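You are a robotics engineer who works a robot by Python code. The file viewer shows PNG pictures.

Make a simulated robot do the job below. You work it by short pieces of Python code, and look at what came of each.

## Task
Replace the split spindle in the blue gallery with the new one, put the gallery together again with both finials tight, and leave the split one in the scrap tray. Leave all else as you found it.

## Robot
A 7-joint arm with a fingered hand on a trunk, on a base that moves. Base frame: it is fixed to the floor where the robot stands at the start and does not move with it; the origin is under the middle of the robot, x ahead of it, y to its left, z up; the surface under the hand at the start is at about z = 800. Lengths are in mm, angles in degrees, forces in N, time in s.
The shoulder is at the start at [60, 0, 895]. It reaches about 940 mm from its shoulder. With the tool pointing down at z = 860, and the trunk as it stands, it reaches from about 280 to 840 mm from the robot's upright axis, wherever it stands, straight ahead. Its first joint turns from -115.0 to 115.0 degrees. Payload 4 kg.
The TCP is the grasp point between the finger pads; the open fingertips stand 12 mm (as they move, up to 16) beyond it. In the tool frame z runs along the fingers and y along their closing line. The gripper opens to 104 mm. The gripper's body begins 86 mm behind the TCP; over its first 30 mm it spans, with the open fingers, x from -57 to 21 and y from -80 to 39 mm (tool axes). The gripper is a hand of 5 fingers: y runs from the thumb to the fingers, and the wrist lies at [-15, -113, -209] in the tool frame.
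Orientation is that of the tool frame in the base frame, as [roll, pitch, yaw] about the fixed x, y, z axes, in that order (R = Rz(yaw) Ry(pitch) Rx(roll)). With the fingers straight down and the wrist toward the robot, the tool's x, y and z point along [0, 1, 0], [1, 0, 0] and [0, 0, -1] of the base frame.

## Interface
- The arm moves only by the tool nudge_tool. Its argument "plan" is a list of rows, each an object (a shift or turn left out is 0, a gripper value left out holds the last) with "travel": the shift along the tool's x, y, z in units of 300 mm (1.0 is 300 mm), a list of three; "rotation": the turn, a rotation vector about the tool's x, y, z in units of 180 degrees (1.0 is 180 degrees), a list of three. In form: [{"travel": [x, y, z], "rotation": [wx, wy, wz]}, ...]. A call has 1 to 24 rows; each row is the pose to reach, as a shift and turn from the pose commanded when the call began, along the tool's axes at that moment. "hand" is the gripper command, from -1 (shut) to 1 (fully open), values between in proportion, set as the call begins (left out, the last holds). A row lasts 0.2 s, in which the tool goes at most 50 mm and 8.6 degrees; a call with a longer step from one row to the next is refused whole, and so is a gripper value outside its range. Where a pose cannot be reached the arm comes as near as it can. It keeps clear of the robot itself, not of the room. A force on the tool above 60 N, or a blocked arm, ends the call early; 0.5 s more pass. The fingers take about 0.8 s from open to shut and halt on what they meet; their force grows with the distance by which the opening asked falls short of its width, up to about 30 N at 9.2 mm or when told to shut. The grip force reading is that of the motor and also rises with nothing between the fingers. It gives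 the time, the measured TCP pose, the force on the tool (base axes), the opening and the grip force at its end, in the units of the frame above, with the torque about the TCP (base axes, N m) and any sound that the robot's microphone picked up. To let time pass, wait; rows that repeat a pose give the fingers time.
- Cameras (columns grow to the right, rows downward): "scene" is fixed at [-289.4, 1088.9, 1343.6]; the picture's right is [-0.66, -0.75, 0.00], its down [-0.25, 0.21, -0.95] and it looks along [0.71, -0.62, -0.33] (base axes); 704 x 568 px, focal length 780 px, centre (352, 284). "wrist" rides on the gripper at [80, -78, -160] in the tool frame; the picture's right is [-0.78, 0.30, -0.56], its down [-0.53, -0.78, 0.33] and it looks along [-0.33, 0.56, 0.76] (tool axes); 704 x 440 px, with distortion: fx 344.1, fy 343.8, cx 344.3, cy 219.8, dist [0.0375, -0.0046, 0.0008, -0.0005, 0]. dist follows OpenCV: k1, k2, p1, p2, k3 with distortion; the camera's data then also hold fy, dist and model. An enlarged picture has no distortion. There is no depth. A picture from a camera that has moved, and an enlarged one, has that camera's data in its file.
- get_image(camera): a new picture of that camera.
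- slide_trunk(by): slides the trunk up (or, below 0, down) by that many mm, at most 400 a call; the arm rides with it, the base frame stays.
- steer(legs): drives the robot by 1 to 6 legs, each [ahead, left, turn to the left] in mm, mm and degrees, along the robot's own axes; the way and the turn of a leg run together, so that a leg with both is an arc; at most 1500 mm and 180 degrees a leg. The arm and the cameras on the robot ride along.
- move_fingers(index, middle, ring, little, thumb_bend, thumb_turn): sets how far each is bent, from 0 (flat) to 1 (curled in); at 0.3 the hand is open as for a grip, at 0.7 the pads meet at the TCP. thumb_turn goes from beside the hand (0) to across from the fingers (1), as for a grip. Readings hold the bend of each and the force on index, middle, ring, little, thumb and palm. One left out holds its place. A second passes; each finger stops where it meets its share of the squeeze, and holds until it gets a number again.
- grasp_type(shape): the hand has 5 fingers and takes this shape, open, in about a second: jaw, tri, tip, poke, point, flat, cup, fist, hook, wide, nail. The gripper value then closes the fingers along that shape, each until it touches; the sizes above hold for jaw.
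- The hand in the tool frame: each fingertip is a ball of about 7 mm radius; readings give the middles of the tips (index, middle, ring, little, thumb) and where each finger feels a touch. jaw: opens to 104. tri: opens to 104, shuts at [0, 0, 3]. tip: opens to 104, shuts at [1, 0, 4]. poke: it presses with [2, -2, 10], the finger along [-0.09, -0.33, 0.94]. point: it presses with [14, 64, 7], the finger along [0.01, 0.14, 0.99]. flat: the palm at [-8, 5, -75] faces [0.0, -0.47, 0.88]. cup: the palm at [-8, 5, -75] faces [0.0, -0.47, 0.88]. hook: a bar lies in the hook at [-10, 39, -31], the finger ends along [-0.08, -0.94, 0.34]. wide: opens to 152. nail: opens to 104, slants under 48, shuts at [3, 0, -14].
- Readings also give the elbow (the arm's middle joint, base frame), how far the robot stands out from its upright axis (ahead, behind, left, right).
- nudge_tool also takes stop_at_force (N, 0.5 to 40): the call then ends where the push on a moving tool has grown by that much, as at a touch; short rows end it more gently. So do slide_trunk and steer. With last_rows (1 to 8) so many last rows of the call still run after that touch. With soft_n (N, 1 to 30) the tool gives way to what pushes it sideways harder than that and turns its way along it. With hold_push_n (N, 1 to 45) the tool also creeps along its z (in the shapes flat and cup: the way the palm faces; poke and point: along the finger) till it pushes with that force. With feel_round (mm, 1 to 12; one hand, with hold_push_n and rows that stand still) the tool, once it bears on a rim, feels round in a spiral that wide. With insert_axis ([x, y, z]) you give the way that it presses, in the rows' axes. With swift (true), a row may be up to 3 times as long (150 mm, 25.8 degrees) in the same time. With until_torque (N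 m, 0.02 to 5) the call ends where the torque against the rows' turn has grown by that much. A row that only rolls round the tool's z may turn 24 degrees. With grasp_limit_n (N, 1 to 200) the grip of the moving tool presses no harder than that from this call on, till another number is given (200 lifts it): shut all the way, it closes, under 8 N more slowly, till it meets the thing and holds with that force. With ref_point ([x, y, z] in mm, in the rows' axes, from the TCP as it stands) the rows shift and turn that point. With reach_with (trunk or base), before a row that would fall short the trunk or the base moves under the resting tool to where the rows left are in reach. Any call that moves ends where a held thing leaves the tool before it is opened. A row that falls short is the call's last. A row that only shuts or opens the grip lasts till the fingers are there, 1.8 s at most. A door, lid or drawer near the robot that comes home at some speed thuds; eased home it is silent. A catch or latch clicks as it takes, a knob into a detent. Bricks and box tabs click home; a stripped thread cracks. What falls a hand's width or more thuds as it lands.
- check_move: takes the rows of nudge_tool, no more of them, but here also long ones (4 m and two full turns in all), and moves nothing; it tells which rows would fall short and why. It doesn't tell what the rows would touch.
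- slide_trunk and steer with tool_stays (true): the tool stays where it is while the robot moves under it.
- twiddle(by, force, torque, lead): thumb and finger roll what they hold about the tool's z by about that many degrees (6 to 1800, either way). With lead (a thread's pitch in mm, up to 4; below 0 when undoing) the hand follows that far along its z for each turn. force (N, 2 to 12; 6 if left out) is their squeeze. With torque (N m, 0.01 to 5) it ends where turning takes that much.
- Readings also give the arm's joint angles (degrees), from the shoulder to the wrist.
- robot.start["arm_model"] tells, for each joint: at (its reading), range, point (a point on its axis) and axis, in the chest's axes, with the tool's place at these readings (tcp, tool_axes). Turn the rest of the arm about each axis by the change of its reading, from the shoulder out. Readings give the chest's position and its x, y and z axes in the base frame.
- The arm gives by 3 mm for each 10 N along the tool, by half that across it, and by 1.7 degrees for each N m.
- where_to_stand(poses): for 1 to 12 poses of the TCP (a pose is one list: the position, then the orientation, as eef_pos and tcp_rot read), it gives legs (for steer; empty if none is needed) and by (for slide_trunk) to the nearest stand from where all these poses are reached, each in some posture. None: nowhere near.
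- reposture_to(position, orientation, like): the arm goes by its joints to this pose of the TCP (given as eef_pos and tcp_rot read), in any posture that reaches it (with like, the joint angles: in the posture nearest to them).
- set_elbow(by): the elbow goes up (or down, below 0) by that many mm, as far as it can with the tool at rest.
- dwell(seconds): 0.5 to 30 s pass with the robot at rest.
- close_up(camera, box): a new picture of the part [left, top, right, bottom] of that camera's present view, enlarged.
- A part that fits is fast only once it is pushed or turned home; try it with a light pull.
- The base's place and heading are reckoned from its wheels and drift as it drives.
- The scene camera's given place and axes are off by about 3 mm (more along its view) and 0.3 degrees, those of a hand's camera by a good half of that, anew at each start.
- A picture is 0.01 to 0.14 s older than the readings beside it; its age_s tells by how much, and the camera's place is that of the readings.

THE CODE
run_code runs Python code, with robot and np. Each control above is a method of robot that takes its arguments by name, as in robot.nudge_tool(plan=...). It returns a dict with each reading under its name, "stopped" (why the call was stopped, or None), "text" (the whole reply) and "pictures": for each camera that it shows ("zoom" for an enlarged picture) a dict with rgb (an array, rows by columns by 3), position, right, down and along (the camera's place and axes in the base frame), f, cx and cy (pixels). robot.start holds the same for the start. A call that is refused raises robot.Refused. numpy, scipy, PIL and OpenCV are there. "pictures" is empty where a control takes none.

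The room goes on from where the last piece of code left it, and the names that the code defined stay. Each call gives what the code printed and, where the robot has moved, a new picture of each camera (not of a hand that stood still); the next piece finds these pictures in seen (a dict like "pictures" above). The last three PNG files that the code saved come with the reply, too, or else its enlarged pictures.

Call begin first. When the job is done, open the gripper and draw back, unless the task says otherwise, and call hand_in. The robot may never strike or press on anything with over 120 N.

Request:
begin()

```text
The code runs in /workdir/runs/start0.
time: 0.0
eef_pos: [517.2, 103.2, 1081.9]
tcp_rot: [-180.0, 0.1, 90.0]
ft_force: [0.2, -0.4, -0.2]
ft_torque: [-0.01, 0.0, -0.01]
opening: 103.7
gripper_force: 0.1
shape: jaw
bend: [0.3, 0.3, 0.3, 0.3, 0.3, 0.97]
finger forces: [0.0, 0.0, 0.0, 0.1, 0.0, 0.0]
fingertips: [[5.9, 57.7, 2.8], [-10.7, 58.4, 4.2], [-27.7, 59.1, -0.1], [-42.7, 57.6, -19.3], [0.3, -59.0, 1.9]]
joint angles: [-40.8, 1.1, -27.1, 81.4, -8.9, 61.8, 15.7]
elbow: [64.9, 5.9, 1245.5]
trunk travel left (down, up): [-475.0, 515.0]
robot x, y, heading: [-0.5, -3.2, 0.0]
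stands out: [592.0, 276.0, 276.0, 276.0]
chest position: [1.6, 0.5, 895.3]
chest axes: [[1.0, 0.0, -0.0008], [0.0, 1.0, -0.0008], [0.0008, 0.0008, 1.0]]
at 0 s; pictures: scene, wrist
```

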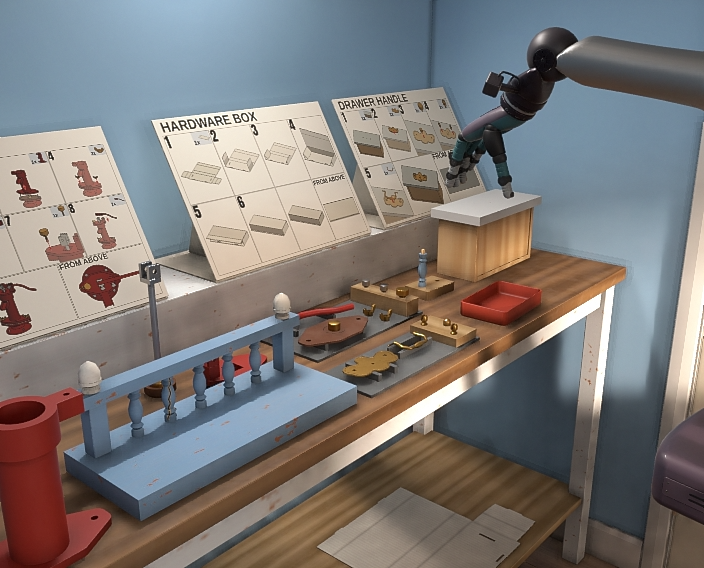

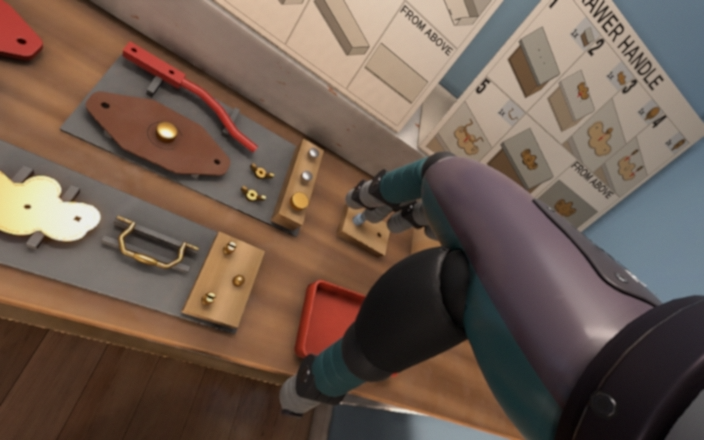

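```python
import numpy as np, json
from PIL import Image
print({k:v for k,v in robot.start.items() if k not in('pictures','text')})
def save(p,name):
    Image.fromarray(np.asarray(p['rgb']).astype(np.uint8)).save(name)
r=robot.close_up(camera='scene',box=[50,270,370,530]); save(r['pictures']['zoom'],'a.png')
print({k:v for k,v in r['pictures']['zoom'].items() if k!='rgb'})
r=robot.close_up(camera='scene',box=[380,220,560,340]); save(r['pictures']['zoom'],'b.png')
r=robot.close_up(camera='scene',box=[70,340,220,470]); save(r['pictures']['zoom'],'c.png')
```

```text
{'stopped': None, 'time': 0.0, 'eef_pos': [517.2, 103.2, 1081.9], 'tcp_rot': [-180.0, 0.1, 90.0], 'ft_force': [0.2, -0.4, -0.2], 'ft_torque': [-0.01, 0.0, -0.01], 'opening': 103.7, 'gripper_force': 0.1, 'shape': 'jaw', 'bend': [0.3, 0.3, 0.3, 0.3, 0.3, 0.97], 'finger forces': [0.0, 0.0, 0.0, 0.1, 0.0, 0.0], 'fingertips': [[5.9, 57.7, 2.8], [-10.7, 58.4, 4.2], [-27.7, 59.1, -0.1], [-42.7, 57.6, -19.3], [0.3, -59.0, 1.9]], 'joint angles': [-40.8, 1.1, -27.1, 81.4, -8.9, 61.8, 15.7], 'elbow': [64.9, 5.9, 1245.5], 'trunk travel left (down, up)': [-475.0, 515.0], 'robot x, y, heading': [-0.5, -3.2, 0.0], 'stands out': [592.0, 276.0, 276.0, 276.0], 'chest position': [1.6, 0.5, 895.3], 'chest axes': [[1.0, 0.0, -0.0008], [0.0, 1.0, -0.0008], [0.0008, 0.0008, 1.0]], 'arm_model': {'at': [-40.85, 1.1, -27.05, 81.39, -8.94, 61.78, 15.66], 'range': [[-112.0, 112.0], [-18.0, 155.0], [-147.0, 147.0], [2.0, 152.0], [-164.0, 164.0], [-115.0, 115.0], [-172.0, 172.0]], 'point': [[59.3, -0.7, -99.8], [59.3, -0.8, 0.2], [60.7, 0.5, 105.1], [64.0, 3.3, 350.1], [171.8, 29.9, 365.1], [400.8, 86.4, 396.9], [443.0, 86.4, 341.0]], 'axis': [[0.0008, 0.0008, -1.0], [-0.654, 0.7565, 0.0001], [0.0137, 0.0117, 0.9998], [-0.2385, 0.9711, -0.0081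], [0.9622, 0.2374, 0.1337], [-0.2151, 0.9631, -0.162], [0.6023, 0.0003, -0.7982]], 'slides': [False, False, False, False, False, False, False], 'tcp': [514.4, 101.5, 187.8], 'tool_axes': [[0.0004, 1.0, 0.0006], [1.0, -0.0004, 0.0007], [0.0007, 0.0006, -1.0]]}}
{'position': array([-289.4, 1088.9, 1343.6]), 'right': array([-0.6591, -0.7521,  0.    ]), 'down': array([-0.2451,  0.2148, -0.9454]), 'along': array([ 0.711 , -0.6231, -0.3259]), 'f': 1704.6, 'cx': 662.2, 'cy': 30.6, 'age_s': 0.133}
at 0 s; pictures: a.png, b.png, c.png
```

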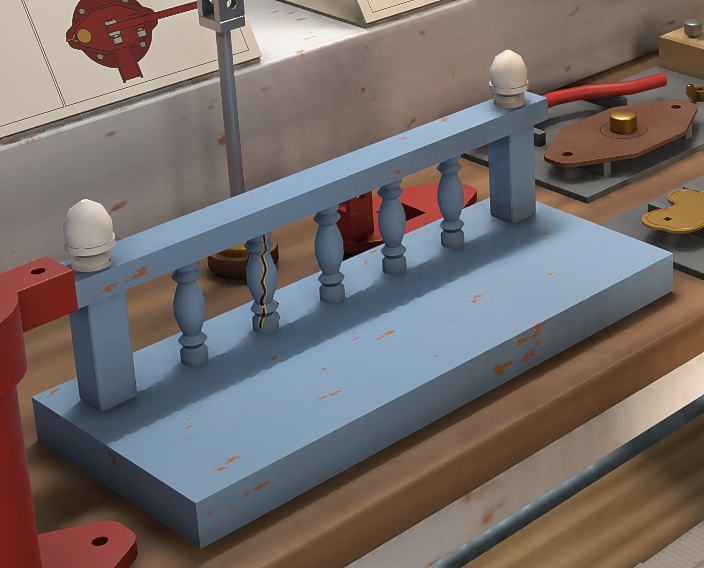

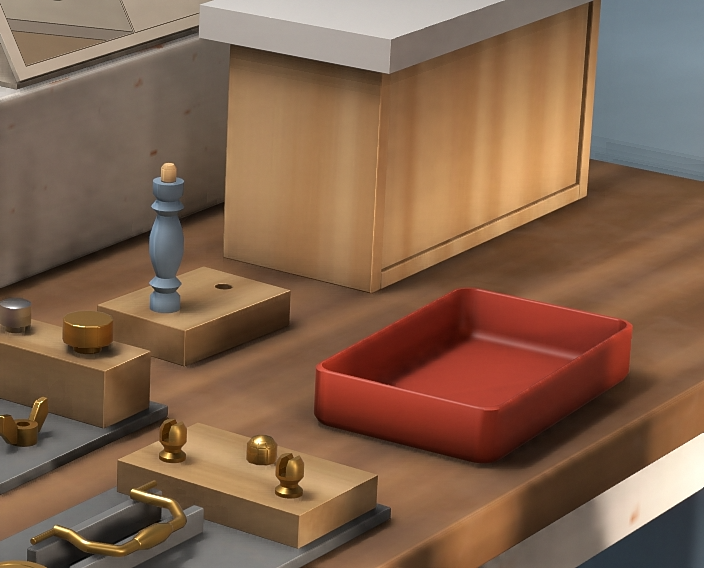

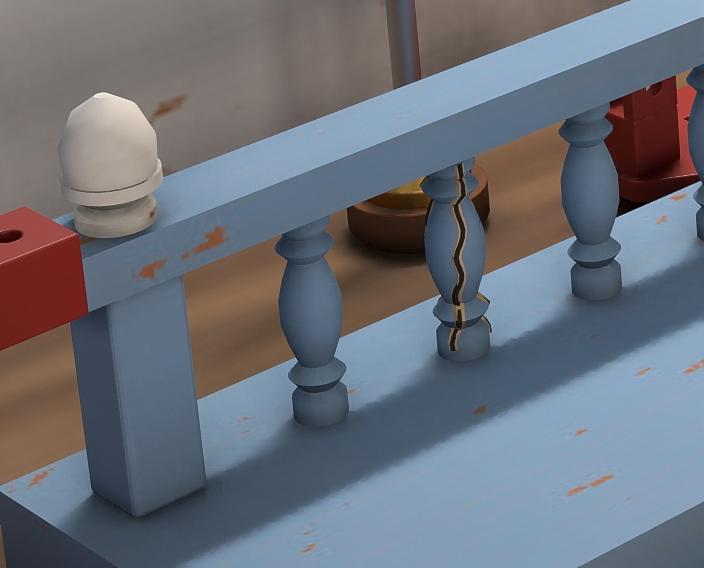

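```python
S=robot.start['pictures']['scene']; W=robot.start['pictures']['wrist']
print({k:v for k,v in W.items() if k!='rgb'})
def ray(p,u,v):
    if 'dist' in p and p['dist'] is not None and np.any(np.array(p['dist'])!=0):
        import cv2
        K=np.array([[p['f'],0,p['cx']],[0,p.get('fy',p['f']),p['cy']],[0,0,1.]])
        x,y=cv2.undistortPoints(np.array([[[u,v]]],float),K,np.array(p['dist'],float))[0,0]
    else:
        x=(u-p['cx'])/p['f']; y=(v-p['cy'])/p.get('fy',p['f'])
    d=np.array(p['along'])+x*np.array(p['right'])+y*np.array(p['down'])
    return np.array(p['position'],float),d/np.linalg.norm(d)
def onz(p,u,v,z):
    o,d=ray(p,u,v); return o+d*(z-o[2])/d[2]
def proj(p,X):
    d=np.array(X,float)-np.array(p['position'])
    x=d@p['right']/(d@p['along']); y=d@p['down']/(d@p['along'])
    if 'dist' in p and p['dist'] is not None:
        k1,k2,p1,p2,k3=p['dist']; r2=x*x+y*y
        k=1+k1*r2+k2*r2*r2+k3*r2**3
        x,y=x*k+2*p1*x*y+p2*(r2+2*x*x), y*k+p1*(r2+2*y*y)+2*p2*x*y
    return np.array([p['cx']+p['f']*x,p['cy']+p.get('fy',p['f'])*y])
def tri(obs):
    A=np.zeros((3,3));b=np.zeros(3)
    rs=[ray(p,u,v) for p,u,v in obs]
    for o,d in rs:
        M=np.eye(3)-np.outer(d,d);A+=M;b+=M@o
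    X=np.linalg.solve(A,b)
    return X,[np.linalg.norm(np.cross(X-o,d)) for o,d in rs]
np.set_printoptions(precision=1,suppress=True)
Z1=robot.close_up(camera='scene',box=[50,270,370,530])['pictures']['zoom']
for n,(u,v) in dict(fl=(201,548),fr=(672,293),bl=(38,440)).items(): print(n,onz(Z1,u,v,800))
for z in (820,822,825):
  print(z,[ (n,onz(Z1,u,v,z)) for n,(u,v) in dict(fl=(196,502),fr=(674,252),bl=(33,398)).items()])
Z2=robot.close_up(camera='scene',box=[380,220,560,340])['pictures']['zoom']
for n,(u,v) in dict(block=(185,364),tray=(490,462),tray2=(318,420),tray3=(630,372)).items(): print(n,onz(Z2,u,v,800))
r=robot.close_up(camera='scene',box=[250,280,330,380]); save(r['pictures']['zoom'],'a.png')
r=robot.close_up(camera='scene',box=[0,330,170,568]); save(r['pictures']['zoom'],'b.png')
r=robot.close_up(camera='scene',box=[0,100,200,360]); save(r['pictures']['zoom'],'c.png')
```

```text
{'position': array([ 438.8,  183.5, 1243.6]), 'right': array([ 0.2952, -0.7765,  0.5566]), 'down': array([-0.7781, -0.5335, -0.3317]), 'along': array([ 0.5545, -0.3352, -0.7616]), 'f': 344.1, 'cx': 344.3, 'cy': 219.8, 'fy': 343.8, 'dist': array([ 0.0375, -0.0046,  0.0008, -0.0005,  0.    ]), 'model': 'radial', 'age_s': 0.105}
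fl [433.4 774.5 800. ]
fr [482.6 403.6 800. ]
bl [589.  797.8 800. ]
820 [('fl', array([444.7, 769.8, 820. ])), ('fr', array([497.8, 388.3, 820. ])), ('bl', array([601.7, 793.1, 820. ]))]
822 [('fl', array([441.9, 771. , 822. ])), ('fr', array([494.8, 390.9, 822. ])), ('bl', array([598.3, 794.3, 822. ]))]
825 [('fl', array([437.7, 772.8, 825. ])), ('fr', array([490.3, 394.9, 825. ])), ('bl', array([593.2, 796. , 825. ]))]
block [720.    2.6 800. ]
tray [532.   -8.4 800. ]
tray2 [622.1  11.3 800. ]
tray3 [ 561.9 -160.   800. ]
at 0 s; pictures: a.png, b.png, c.png
```

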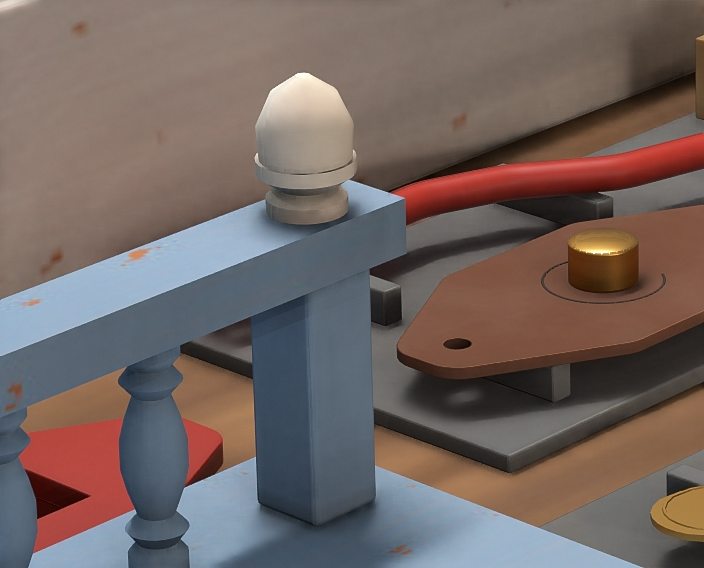

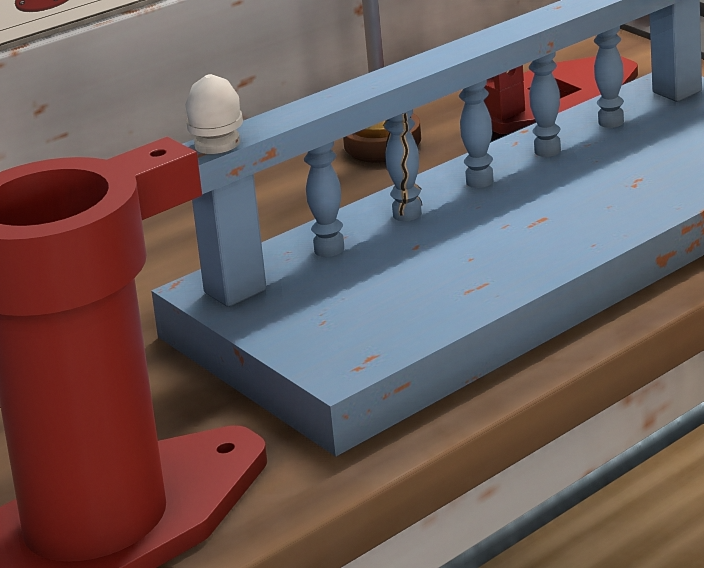

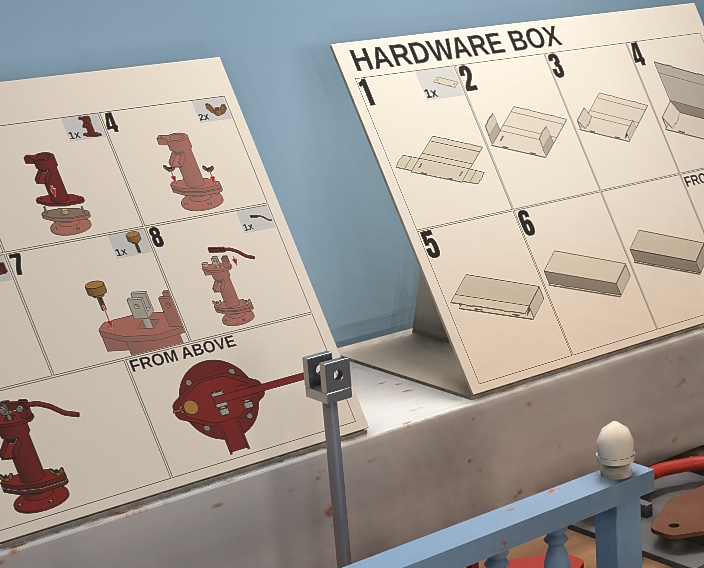

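```python
for n,(u,v) in dict(corner=(625,267),e1=(420,400),e2=(200,540),e3=(160,565)).items(): print(n,onz(S,u,v,800))
for z in (827,828,830):
  print(z,[ (n,onz(Z1,u,v,z)) for n,(u,v) in dict(fl=(196,502),fr=(674,252),bl=(33,398)).items()])
for n,(u,v) in dict(postL=(101,411),postR=(511,224),s1=(194,360),s2=(266,327),s3=(332,297),s4=(395,268),s5=(453,242)).items(): print(n,onz(Z1,u,v,828))
print('pump',onz(S,35,555,810),'rod',onz(S,160,390,805))
# triangulate a few with the wrist picture
print(tri([(Z2,(224),(286)),(W,379,235)]))
print(tri([(Z2,88,317),(W,299,201)]))
print(tri([(Z2,490,408),(W,302,352)]))
save(S,'a.png')
Image.fromarray(S['rgb']).resize((1408,1136),Image.LANCZOS).save('a.png')
```

```text
corner [ 575.5 -497.4  800. ]
e1 [429.8 323.6 800. ]
e2 [359.2 741.8 800. ]
e3 [350.9 794.7 800. ]
827 [('fl', array([434.9, 774. , 827. ])), ('fr', array([487.3, 397.6, 827. ])), ('bl', array([589.8, 797.1, 827. ]))]
828 [('fl', array([433.5, 774.6, 828. ])), ('fr', array([485.8, 399. , 828. ])), ('bl', array([588.1, 797.7, 828. ]))]
830 [('fl', array([430.7, 775.8, 830. ])), ('fr', array([482.8, 401.6, 830. ])), ('bl', array([584.7, 798.8, 830. ]))]
postL [549.3 774.3 828. ]
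postR [593.4 455.6 828. ]
s1 [566.9 708.7 828. ]
s2 [574.6 656.7 828. ]
s3 [581.9 605.7 828. ]
s4 [589.7 553.3 828. ]
s5 [596.6 502.3 828. ]
pump [439.5 890.7 810. ] rod [706.3 604.2 805. ]
(array([768.5, -78.5, 811.9]), [np.float64(0.061176884236396625), np.float64(0.06117688423636418)])
(array([709.6,  84.6, 847.4]), [np.float64(0.02531250623816467), np.float64(0.025312506238294882)])
(array([535.6, -10.5, 825.8]), [np.float64(0.10997688961226704), np.float64(0.10997688961234724)])
at 0 s; pictures: a.png
```

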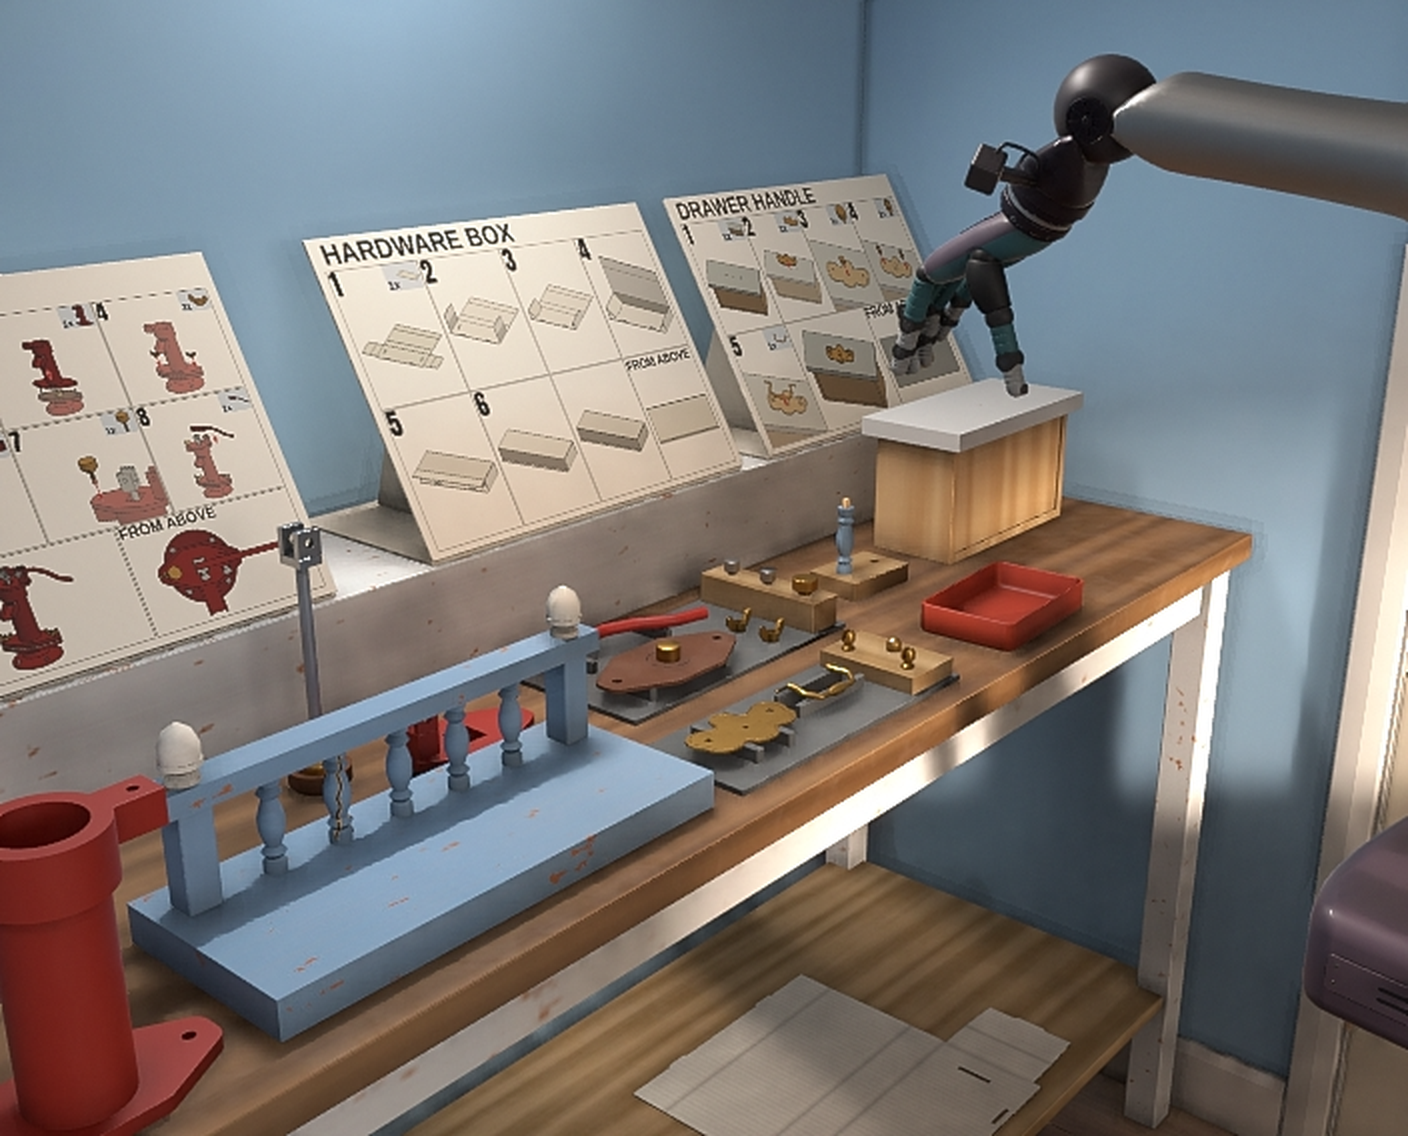

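```python
from scipy.spatial.transform import Rotation as Rot
def Rm(rpy): return Rot.from_euler('xyz',rpy,degrees=True).as_matrix()
def rpy(R): return Rot.from_matrix(R).as_euler('xyz',degrees=True)
def Rdown(yaw): return Rm([180,0,90+yaw])
ST={'r':robot.start}
def upd(r):
    ST['r']=r; return r
def pose():
    r=ST['r']; return np.array(r['eef_pos'],float),Rm(r['tcp_rot'])
def brief(r,extra=()):
    ks=['time','stopped','eef_pos','tcp_rot','ft_force','ft_torque','opening','gripper_force']+list(extra)
    print({k:r.get(k) for k in ks})
def rows_to(P,R,step=40,astep=7,p0=None,R0=None):
    if p0 is None: p0,R0=pose()
    d=R0.T@(np.array(P,float)-p0); w=Rot.from_matrix(R0.T@R).as_rotvec(degrees=True)
    n=int(max(1,np.ceil(np.linalg.norm(d)/step),np.ceil(np.linalg.norm(w)/astep)))
    return [{'travel':list(d*(i+1)/n/300),'rotation':list(w*(i+1)/n/180)} for i in range(n)]
def goto(P,R=None,step=40,astep=7,**kw):
    if R is None: R=pose()[1]
    for it in range(8):
        rows=rows_to(P,R,step,astep)
        r=upd(robot.nudge_tool(plan=rows[:24],**kw))
        if r['stopped'] or len(rows)<=24: break
    if r['stopped']: print('STOP',r['stopped'])
    return r
def chk(P,R):
    rows=rows_to(P,R,1e4,1e4)
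    return robot.check_move(plan=rows)['text']
for poses in ([[562,760,940,180,0,98],[606,452,940,180,0,98],[760,-45,880,180,0,70],[590,-75,850,180,0,70]],):
    print(robot.where_to_stand(poses=poses)['text'])
print(robot.start['text'])
```

```text
legs: [[150.0, 225.0, 0.0]]
by: 200.0
time: 0.0
eef_pos: [517.2, 103.2, 1081.9]
tcp_rot: [-180.0, 0.1, 90.0]
ft_force: [0.2, -0.4, -0.2]
ft_torque: [-0.01, 0.0, -0.01]
opening: 103.7
gripper_force: 0.1
shape: jaw
bend: [0.3, 0.3, 0.3, 0.3, 0.3, 0.97]
finger forces: [0.0, 0.0, 0.0, 0.1, 0.0, 0.0]
fingertips: [[5.9, 57.7, 2.8], [-10.7, 58.4, 4.2], [-27.7, 59.1, -0.1], [-42.7, 57.6, -19.3], [0.3, -59.0, 1.9]]
joint angles: [-40.8, 1.1, -27.1, 81.4, -8.9, 61.8, 15.7]
elbow: [64.9, 5.9, 1245.5]
trunk travel left (down, up): [-475.0, 515.0]
robot x, y, heading: [-0.5, -3.2, 0.0]
stands out: [592.0, 276.0, 276.0, 276.0]
chest position: [1.6, 0.5, 895.3]
chest axes: [[1.0, 0.0, -0.0008], [0.0, 1.0, -0.0008], [0.0008, 0.0008, 1.0]]
at 0 s; pictures: scene, wrist
```

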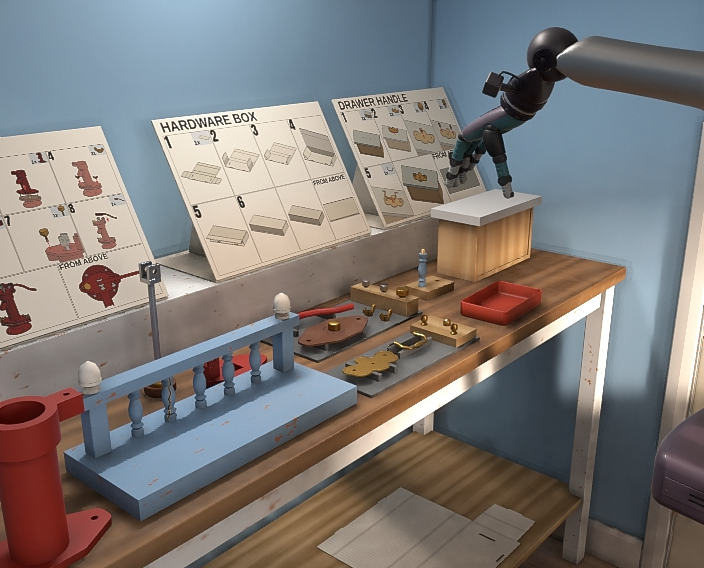

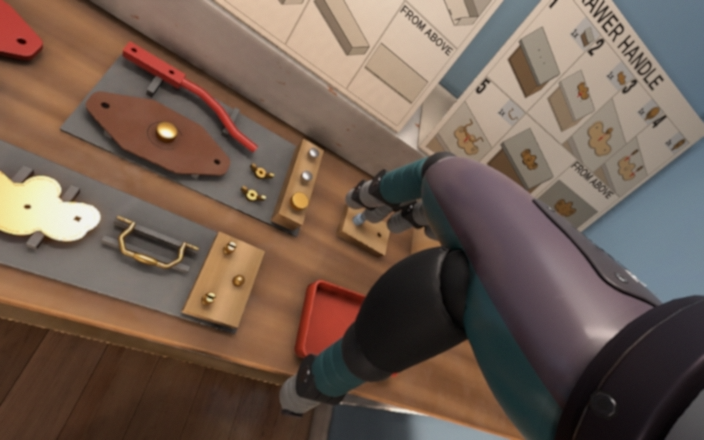

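```python
r=upd(robot.steer(legs=[[0,170,0]])); brief(r,['robot x, y, heading'])
r=upd(robot.steer(legs=[[55,175,10]])); brief(r,['robot x, y, heading','chest position'])
print(r['text'])
```

```text
{'time': 1.9, 'stopped': None, 'eef_pos': [514.7, 266.7, 1081.7], 'tcp_rot': [-180.0, 0.1, 90.1], 'ft_force': [0.4, 0.3, 0.8], 'ft_torque': [-0.02, 0.01, 0.01], 'opening': 103.7, 'gripper_force': 0.1, 'robot x, y, heading': [-1.3, 162.8, 0.3]}
{'time': 3.8, 'stopped': None, 'eef_pos': [529.6, 526.6, 1080.3], 'tcp_rot': [-179.9, 0.1, 99.8], 'ft_force': [-0.6, -0.5, 0.2], 'ft_torque': [0.0, 0.01, 0.04], 'opening': 103.7, 'gripper_force': 0.0, 'robot x, y, heading': [36.0, 335.4, 9.7], 'chest position': [38.8, 337.2, 895.4]}
time: 3.8
eef_pos: [529.6, 526.6, 1080.3]
tcp_rot: [-179.9, 0.1, 99.8]
ft_force: [-0.6, -0.5, 0.2]
ft_torque: [0.0, 0.01, 0.04]
opening: 103.7
gripper_force: 0.0
shape: jaw
bend: [0.3, 0.3, 0.3, 0.3, 0.3, 0.97]
finger forces: [0.0, 0.0, 0.0, 0.1, 0.1, 0.0]
fingertips: [[5.9, 57.7, 2.8], [-10.7, 58.4, 4.2], [-27.7, 59.1, -0.1], [-42.7, 57.6, -19.3], [0.3, -59.0, 1.9]]
joint angles: [-40.9, 1.1, -27.0, 81.4, -9.0, 61.8, 15.7]
elbow: [101.4, 353.5, 1246.9]
trunk travel left (down, up): [-475.0, 515.0]
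robot x, y, heading: [36.0, 335.4, 9.7]
stands out: [592.0, 276.0, 276.0, 276.0]
chest position: [38.8, 337.2, 895.4]
chest axes: [[0.9853, 0.1708, -0.0009], [-0.1708, 0.9853, -0.001], [0.0007, 0.0011, 1.0]]
at 4 s; pictures: scene, wrist
```

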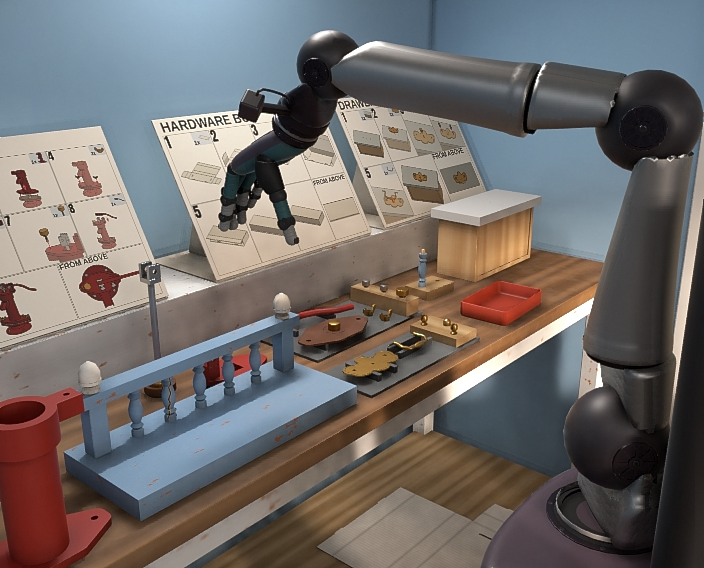

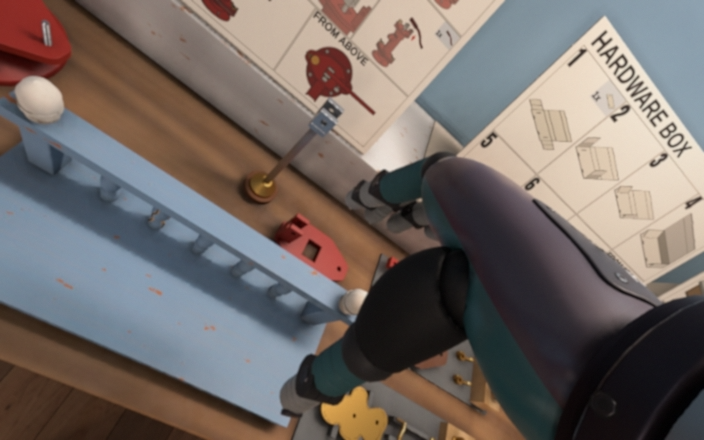

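```python
r=upd(robot.steer(legs=[[35,0,0]])); brief(r,['robot x, y, heading','chest position'])
for P,y in [([562,760,940],8),([562,760,940],40),([606,452,940],8),([760,-45,880],-25),([760,-45,880],8),([760,-45,960],-25),([590,-75,850],-25),([500,600,850],8)]:
    print(P,y,chk(P,Rdown(y)))
```

```text
{'time': 5.0, 'stopped': None, 'eef_pos': [564.6, 533.5, 1082.2], 'tcp_rot': [-179.9, 0.1, 99.8], 'ft_force': [0.4, -0.2, 0.5], 'ft_torque': [-0.01, -0.01, 0.02], 'opening': 104.0, 'gripper_force': 0.0, 'robot x, y, heading': [76.1, 343.1, 9.8], 'chest position': [74.0, 344.5, 895.1]}
[562, 760, 940] 8 every row is in reach
fingertips at the last pose, as now bent (base frame): [[617.0, 772.0, 937.0], [620.0, 756.0, 936.0], [623.0, 739.0, 940.0], [623.0, 724.0, 959.0], [502.0, 750.0, 938.0]]
[562, 760, 940] 40 every row is in reach
fingertips at the last pose, as now bent (base frame): [[601.0, 800.0, 937.0], [613.0, 788.0, 936.0], [624.0, 775.0, 940.0], [632.0, 762.0, 959.0], [515.0, 720.0, 938.0]]
[606, 452, 940] 8 every row is in reach
fingertips at the last pose, as now bent (base frame): [[661.0, 464.0, 937.0], [665.0, 448.0, 936.0], [667.0, 431.0, 940.0], [667.0, 416.0, 959.0], [546.0, 442.0, 938.0]]
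[760, -45, 880] -25 every row is in reach
fingertips at the last pose, as now bent (base frame): [[814.0, -66.0, 876.0], [808.0, -81.0, 875.0], [801.0, -97.0, 879.0], [792.0, -110.0, 898.0], [705.0, -22.0, 877.0]]
[760, -45, 880] 8 every row is in reach
fingertips at the last pose, as now bent (base frame): [[815.0, -33.0, 876.0], [819.0, -49.0, 875.0], [821.0, -66.0, 879.0], [821.0, -81.0, 898.0], [700.0, -55.0, 877.0]]
[760, -45, 960] -25 every row is in reach
fingertips at the last pose, as now bent (base frame): [[814.0, -66.0, 956.0], [808.0, -81.0, 955.0], [801.0, -97.0, 959.0], [792.0, -110.0, 978.0], [705.0, -22.0, 957.0]]
[590, -75, 850] -25 every row is in reach
fingertips at the last pose, as now bent (base frame): [[644.0, -96.0, 846.0], [638.0, -111.0, 845.0], [631.0, -127.0, 849.0], [622.0, -140.0, 868.0], [535.0, -52.0, 847.0]]
[500, 600, 850] 8 every row is in reach
fingertips at the last pose, as now bent (base frame): [[555.0, 612.0, 847.0], [559.0, 596.0, 846.0], [561.0, 579.0, 850.0], [561.0, 564.0, 869.0], [440.0, 590.0, 848.0]]
at 5 s; pictures: scene, wrist
```

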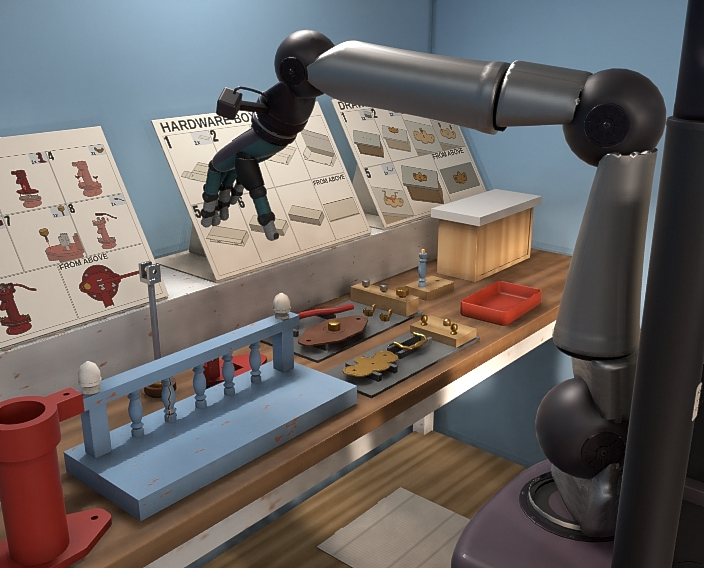

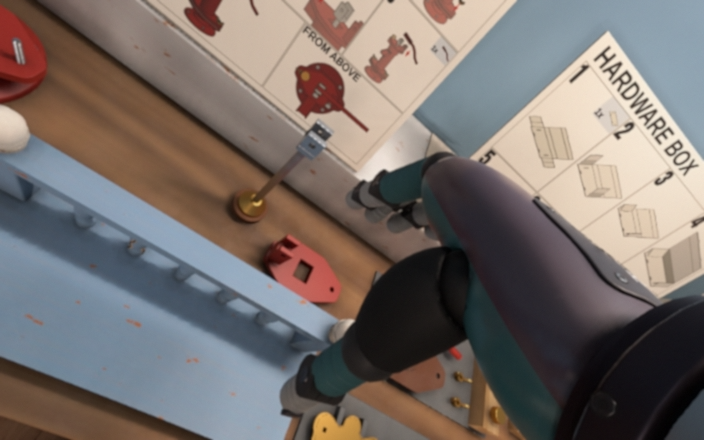

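```python
r=upd(robot.grasp_type(shape='tip')); brief(r,['fingertips','bend'])
V={}
def snap(name,cam='wrist'):
    r=robot.get_image(camera=cam); p=r['pictures'][cam]; p=dict(p); p['tcp']=pose(); V[name]=p; return p
def zoom(name,box,cam='wrist',fn=None):
    r=robot.close_up(camera=cam,box=[int(b) for b in box]); p=dict(r['pictures']['zoom']); p['tcp']=pose(); V[name]=p
    if fn: save(p,fn)
    return p
def zat(name,X,half=60,cam='wrist',fn=None,asp=None):
    p=robot.get_image(camera=cam)['pictures'][cam]
    u,v=proj(p,X); H,Wd=p['rgb'].shape[:2]
    hv=half*H/Wd if asp is None else half*asp
    u=np.clip(u,half,Wd-half); v=np.clip(v,hv,H-hv)
    return zoom(name,[u-half,v-hv,u+half,v+hv],cam,fn)
r=goto([520,560,1030],Rdown(8)); brief(r,['joint angles','elbow'])
snap('g1'); save(V['g1'],'a.png')
r=goto([540,400,1010],Rdown(8)); brief(r,['joint angles','elbow'])
snap('g2')
zat('g2z',[606,452,930],90,fn='b.png')
```

```text
{'time': 5.9, 'stopped': None, 'eef_pos': [564.5, 533.4, 1082.5], 'tcp_rot': [-179.9, 0.1, 99.8], 'ft_force': [0.3, -0.2, -0.8], 'ft_torque': [0.0, 0.0, -0.01], 'opening': 103.6, 'gripper_force': 0.1, 'fingertips': [[0.5, 57.5, 2.5], [-8.3, -3.3, -45.7], [-25.0, -6.6, -53.3], [-36.6, -9.3, -56.8], [0.3, -59.0, 1.9]], 'bend': [0.31, 0.92, 0.93, 0.93, 0.3, 0.97]}
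{'time': 7.6, 'stopped': None, 'eef_pos': [519.8, 558.2, 1027.7], 'tcp_rot': [-179.9, 0.0, 98.0], 'ft_force': [0.7, -0.5, -0.6], 'ft_torque': [-0.02, 0.0, 0.0], 'opening': 104.0, 'gripper_force': 0.1, 'joint angles': [-44.9, -4.2, -21.1, 94.8, -19.7, 56.4, 31.2], 'elbow': [118.5, 331.4, 1243.9]}
{'time': 9.1, 'stopped': None, 'eef_pos': [538.6, 398.9, 1012.3], 'tcp_rot': [-179.9, -0.1, 98.1], 'ft_force': [0.3, 0.3, 0.7], 'ft_torque': [0.03, 0.02, 0.04], 'opening': 104.0, 'gripper_force': 0.1, 'joint angles': [-39.8, -11.8, -39.2, 101.8, -9.8, 50.6, 4.1], 'elbow': [86.5, 299.0, 1239.3]}
at 9 s; pictures: scene, wrist, a.png, b.png
```

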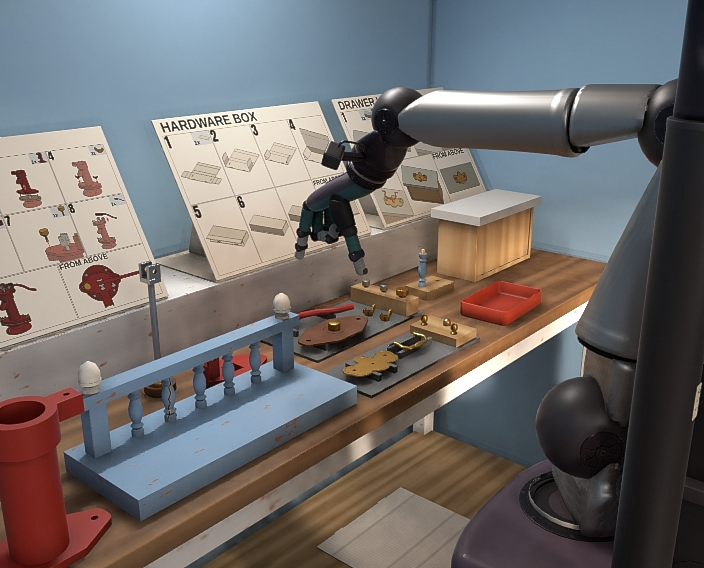

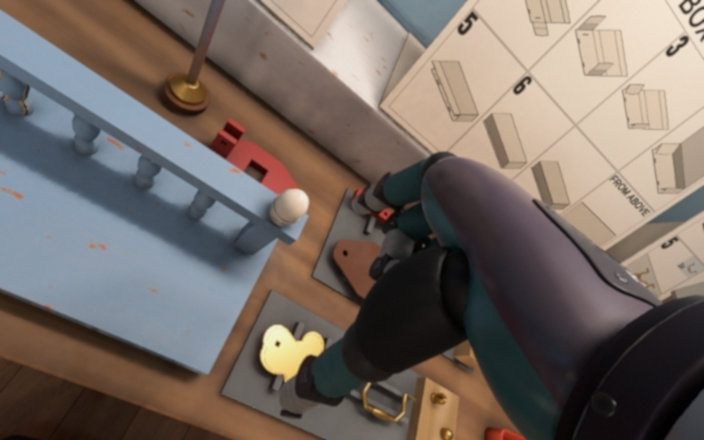

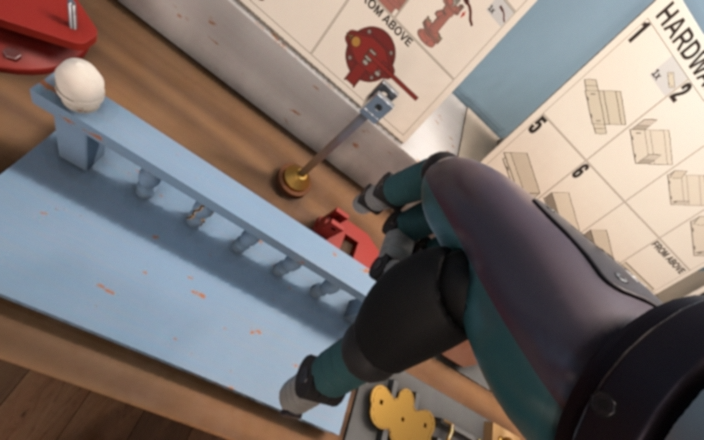

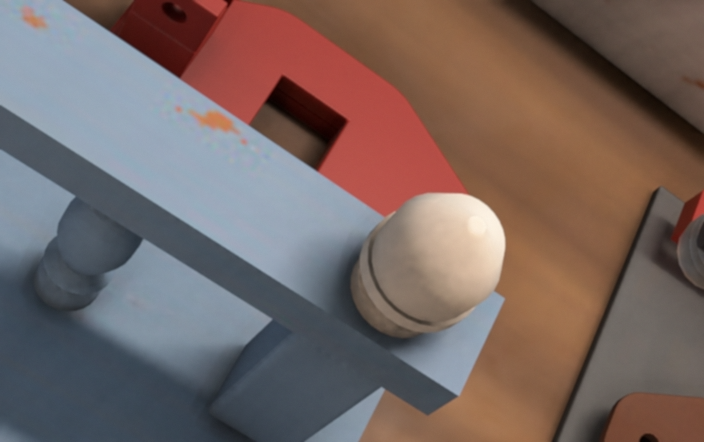

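```python
r=goto([620,440,1000],Rdown(50)); brief(r,['joint angles'])
snap('g3'); zat('g3z',[606,452,925],80,fn='a.png')
r=goto([600,410,1000],Rdown(-30)); brief(r,['joint angles'])
snap('g4'); zat('g4z',[606,452,925],80,fn='b.png')
zat('s_R',[606,452,905],50,cam='scene',fn='c.png')
```

```text
{'time': 10.8, 'stopped': None, 'eef_pos': [620.8, 442.1, 1000.4], 'tcp_rot': [179.7, 0.4, 139.9], 'ft_force': [0.4, -0.3, -0.4], 'ft_torque': [0.03, -0.02, 0.03], 'opening': 104.0, 'gripper_force': 0.0, 'joint angles': [-28.7, 17.3, -51.3, 82.2, 47.9, 70.7, -69.2]}
{'time': 13.7, 'stopped': None, 'eef_pos': [600.6, 409.3, 1000.8], 'tcp_rot': [-179.8, 0.1, 60.2], 'ft_force': [0.1, -0.8, -0.3], 'ft_torque': [-0.03, 0.04, 0.0], 'opening': 104.0, 'gripper_force': 0.0, 'joint angles': [-74.4, 22.5, -89.5, 91.3, 5.2, 55.6, 29.5]}
at 14 s; pictures: scene, wrist, a.png, b.png, c.png
```

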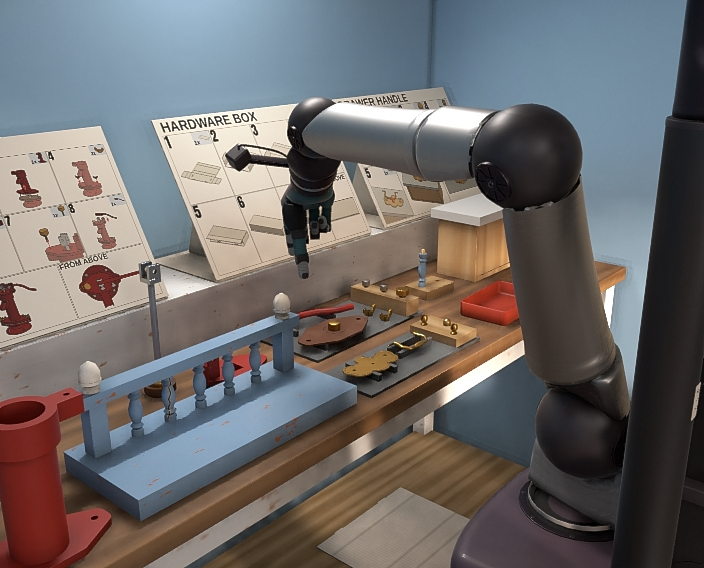

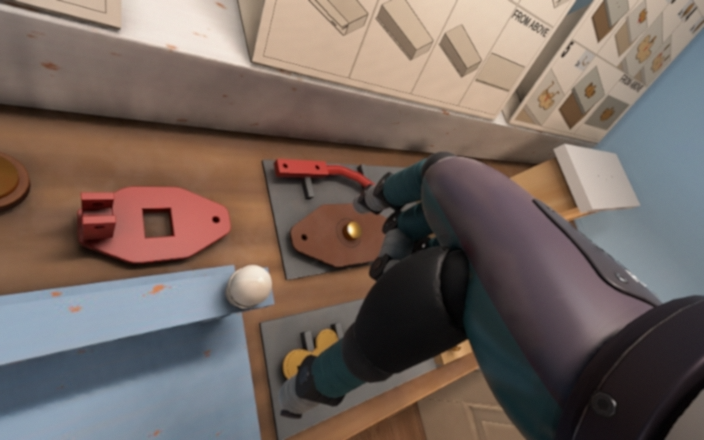

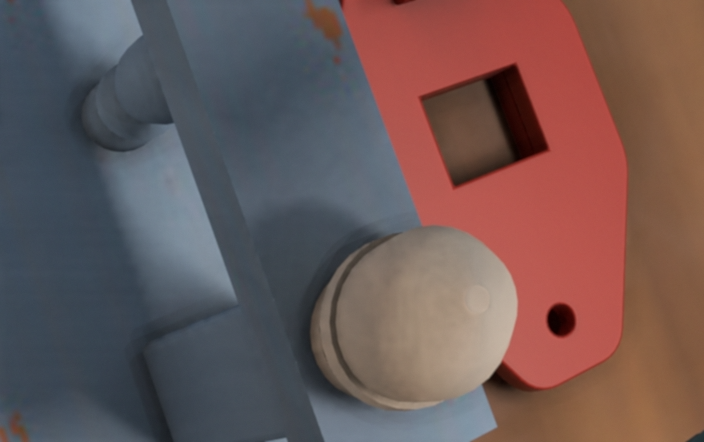

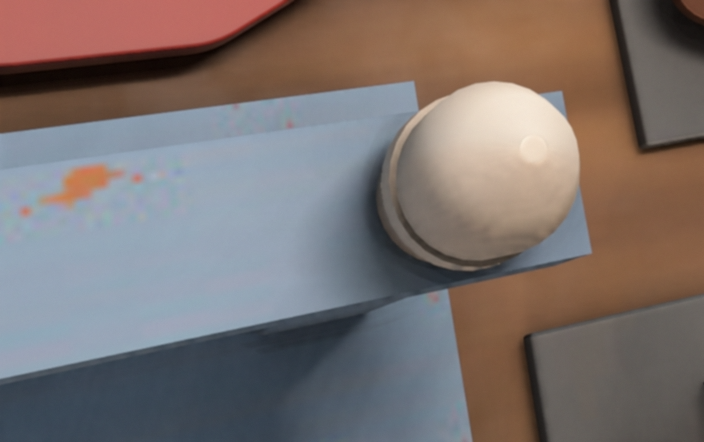

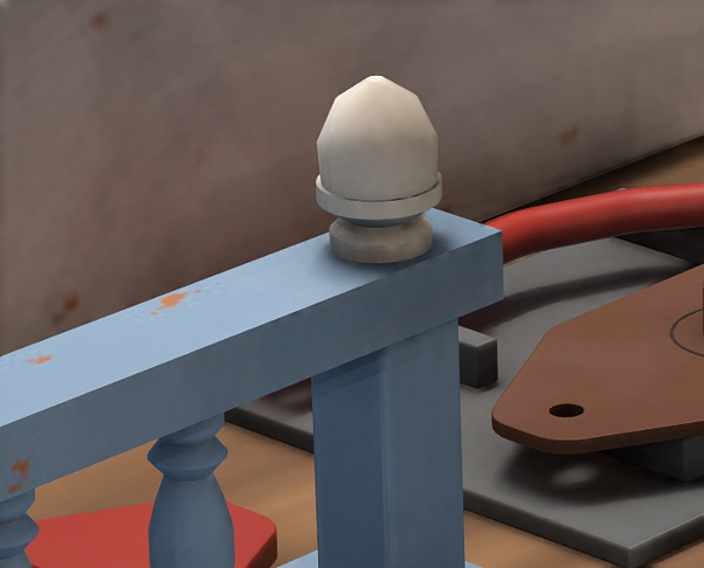

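```python
def T(*o): 
    X,e=tri([(V[n],u,v) for n,u,v in o]); return X,np.round(e,2)
print('tipR',T(('g2z',478,226),('g3z',476,299),('g4z',534,148)))
print('tipR+scene',T(('g2z',478,226),('g3z',476,299),('g4z',534,148),('s_R',375,77)))
print('rail back corner',T(('g2z',505,298),('g3z',497,427),('g4z',562,92)))
print('rail front corner',T(('g2z',459,396),('g4z',591,253)))
print('rail front corner',T(('g2z',459,396),('g4z',591,253),('s_R',502,231)))
print('chip',T(('g2z',215,121),('g3z',325,21),('g4z',85,182)))
r=goto([560,560,1040],Rdown(8))
r=goto([520,700,1020],Rdown(8)); brief(r,['joint angles'])
snap('g5'); zat('g5z',[562,760,925],80,fn='a.png')
r=goto([570,750,1020],Rdown(55)); brief(r,['joint angles'])
snap('g6'); zat('g6z',[562,760,925],80,fn='b.png')
r=goto([570,700,1030],Rdown(-10)); brief(r,['joint angles'])
snap('g7'); zat('g7z',[562,760,925],80,fn='c.png')
```

```text
tipR (array([610.8, 434.1, 952.3]), array([0.5, 0.9, 0.7]))
tipR+scene (array([613.8, 434.4, 947.3]), array([1.5, 1. , 2.9, 3.9]))
rail back corner (array([627.6, 413.4, 914.7]), array([0.4, 0.7, 0.6]))
rail front corner (array([600.6, 408.8, 913. ]), array([0.1, 0.1]))
rail front corner (array([603. , 409.2, 908.6]), array([1.3, 2.9, 4. ]))
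chip (array([614.3, 486.8, 914. ]), array([0.4, 0.9, 0.9]))
{'time': 16.9, 'stopped': None, 'eef_pos': [519.3, 702.8, 1019.4], 'tcp_rot': [-179.7, -0.1, 98.1], 'ft_force': [-0.8, 0.1, 0.1], 'ft_torque': [-0.02, -0.01, -0.03], 'opening': 104.0, 'gripper_force': 0.0, 'joint angles': [-91.2, 25.8, -75.4, 79.6, 10.8, 58.9, 24.2]}
{'time': 19.0, 'stopped': None, 'eef_pos': [571.9, 749.4, 1019.8], 'tcp_rot': [180.0, 0.2, 145.2], 'ft_force': [-0.2, 0.0, 0.0], 'ft_torque': [0.02, 0.0, -0.02], 'opening': 104.0, 'gripper_force': 0.0, 'joint angles': [-54.8, 27.2, -44.2, 65.7, 38.5, 61.9, -34.4]}
{'time': 21.5, 'stopped': None, 'eef_pos': [569.0, 700.7, 1030.0], 'tcp_rot': [-179.9, -0.2, 79.9], 'ft_force': [0.2, -0.3, 0.4], 'ft_torque': [-0.01, -0.05, -0.01], 'opening': 104.0, 'gripper_force': 0.1, 'joint angles': [-78.1, 36.6, -74.9, 66.1, 15.1, 69.8, 36.0]}
at 22 s; pictures: scene, wrist, a.png, b.png, c.png
```

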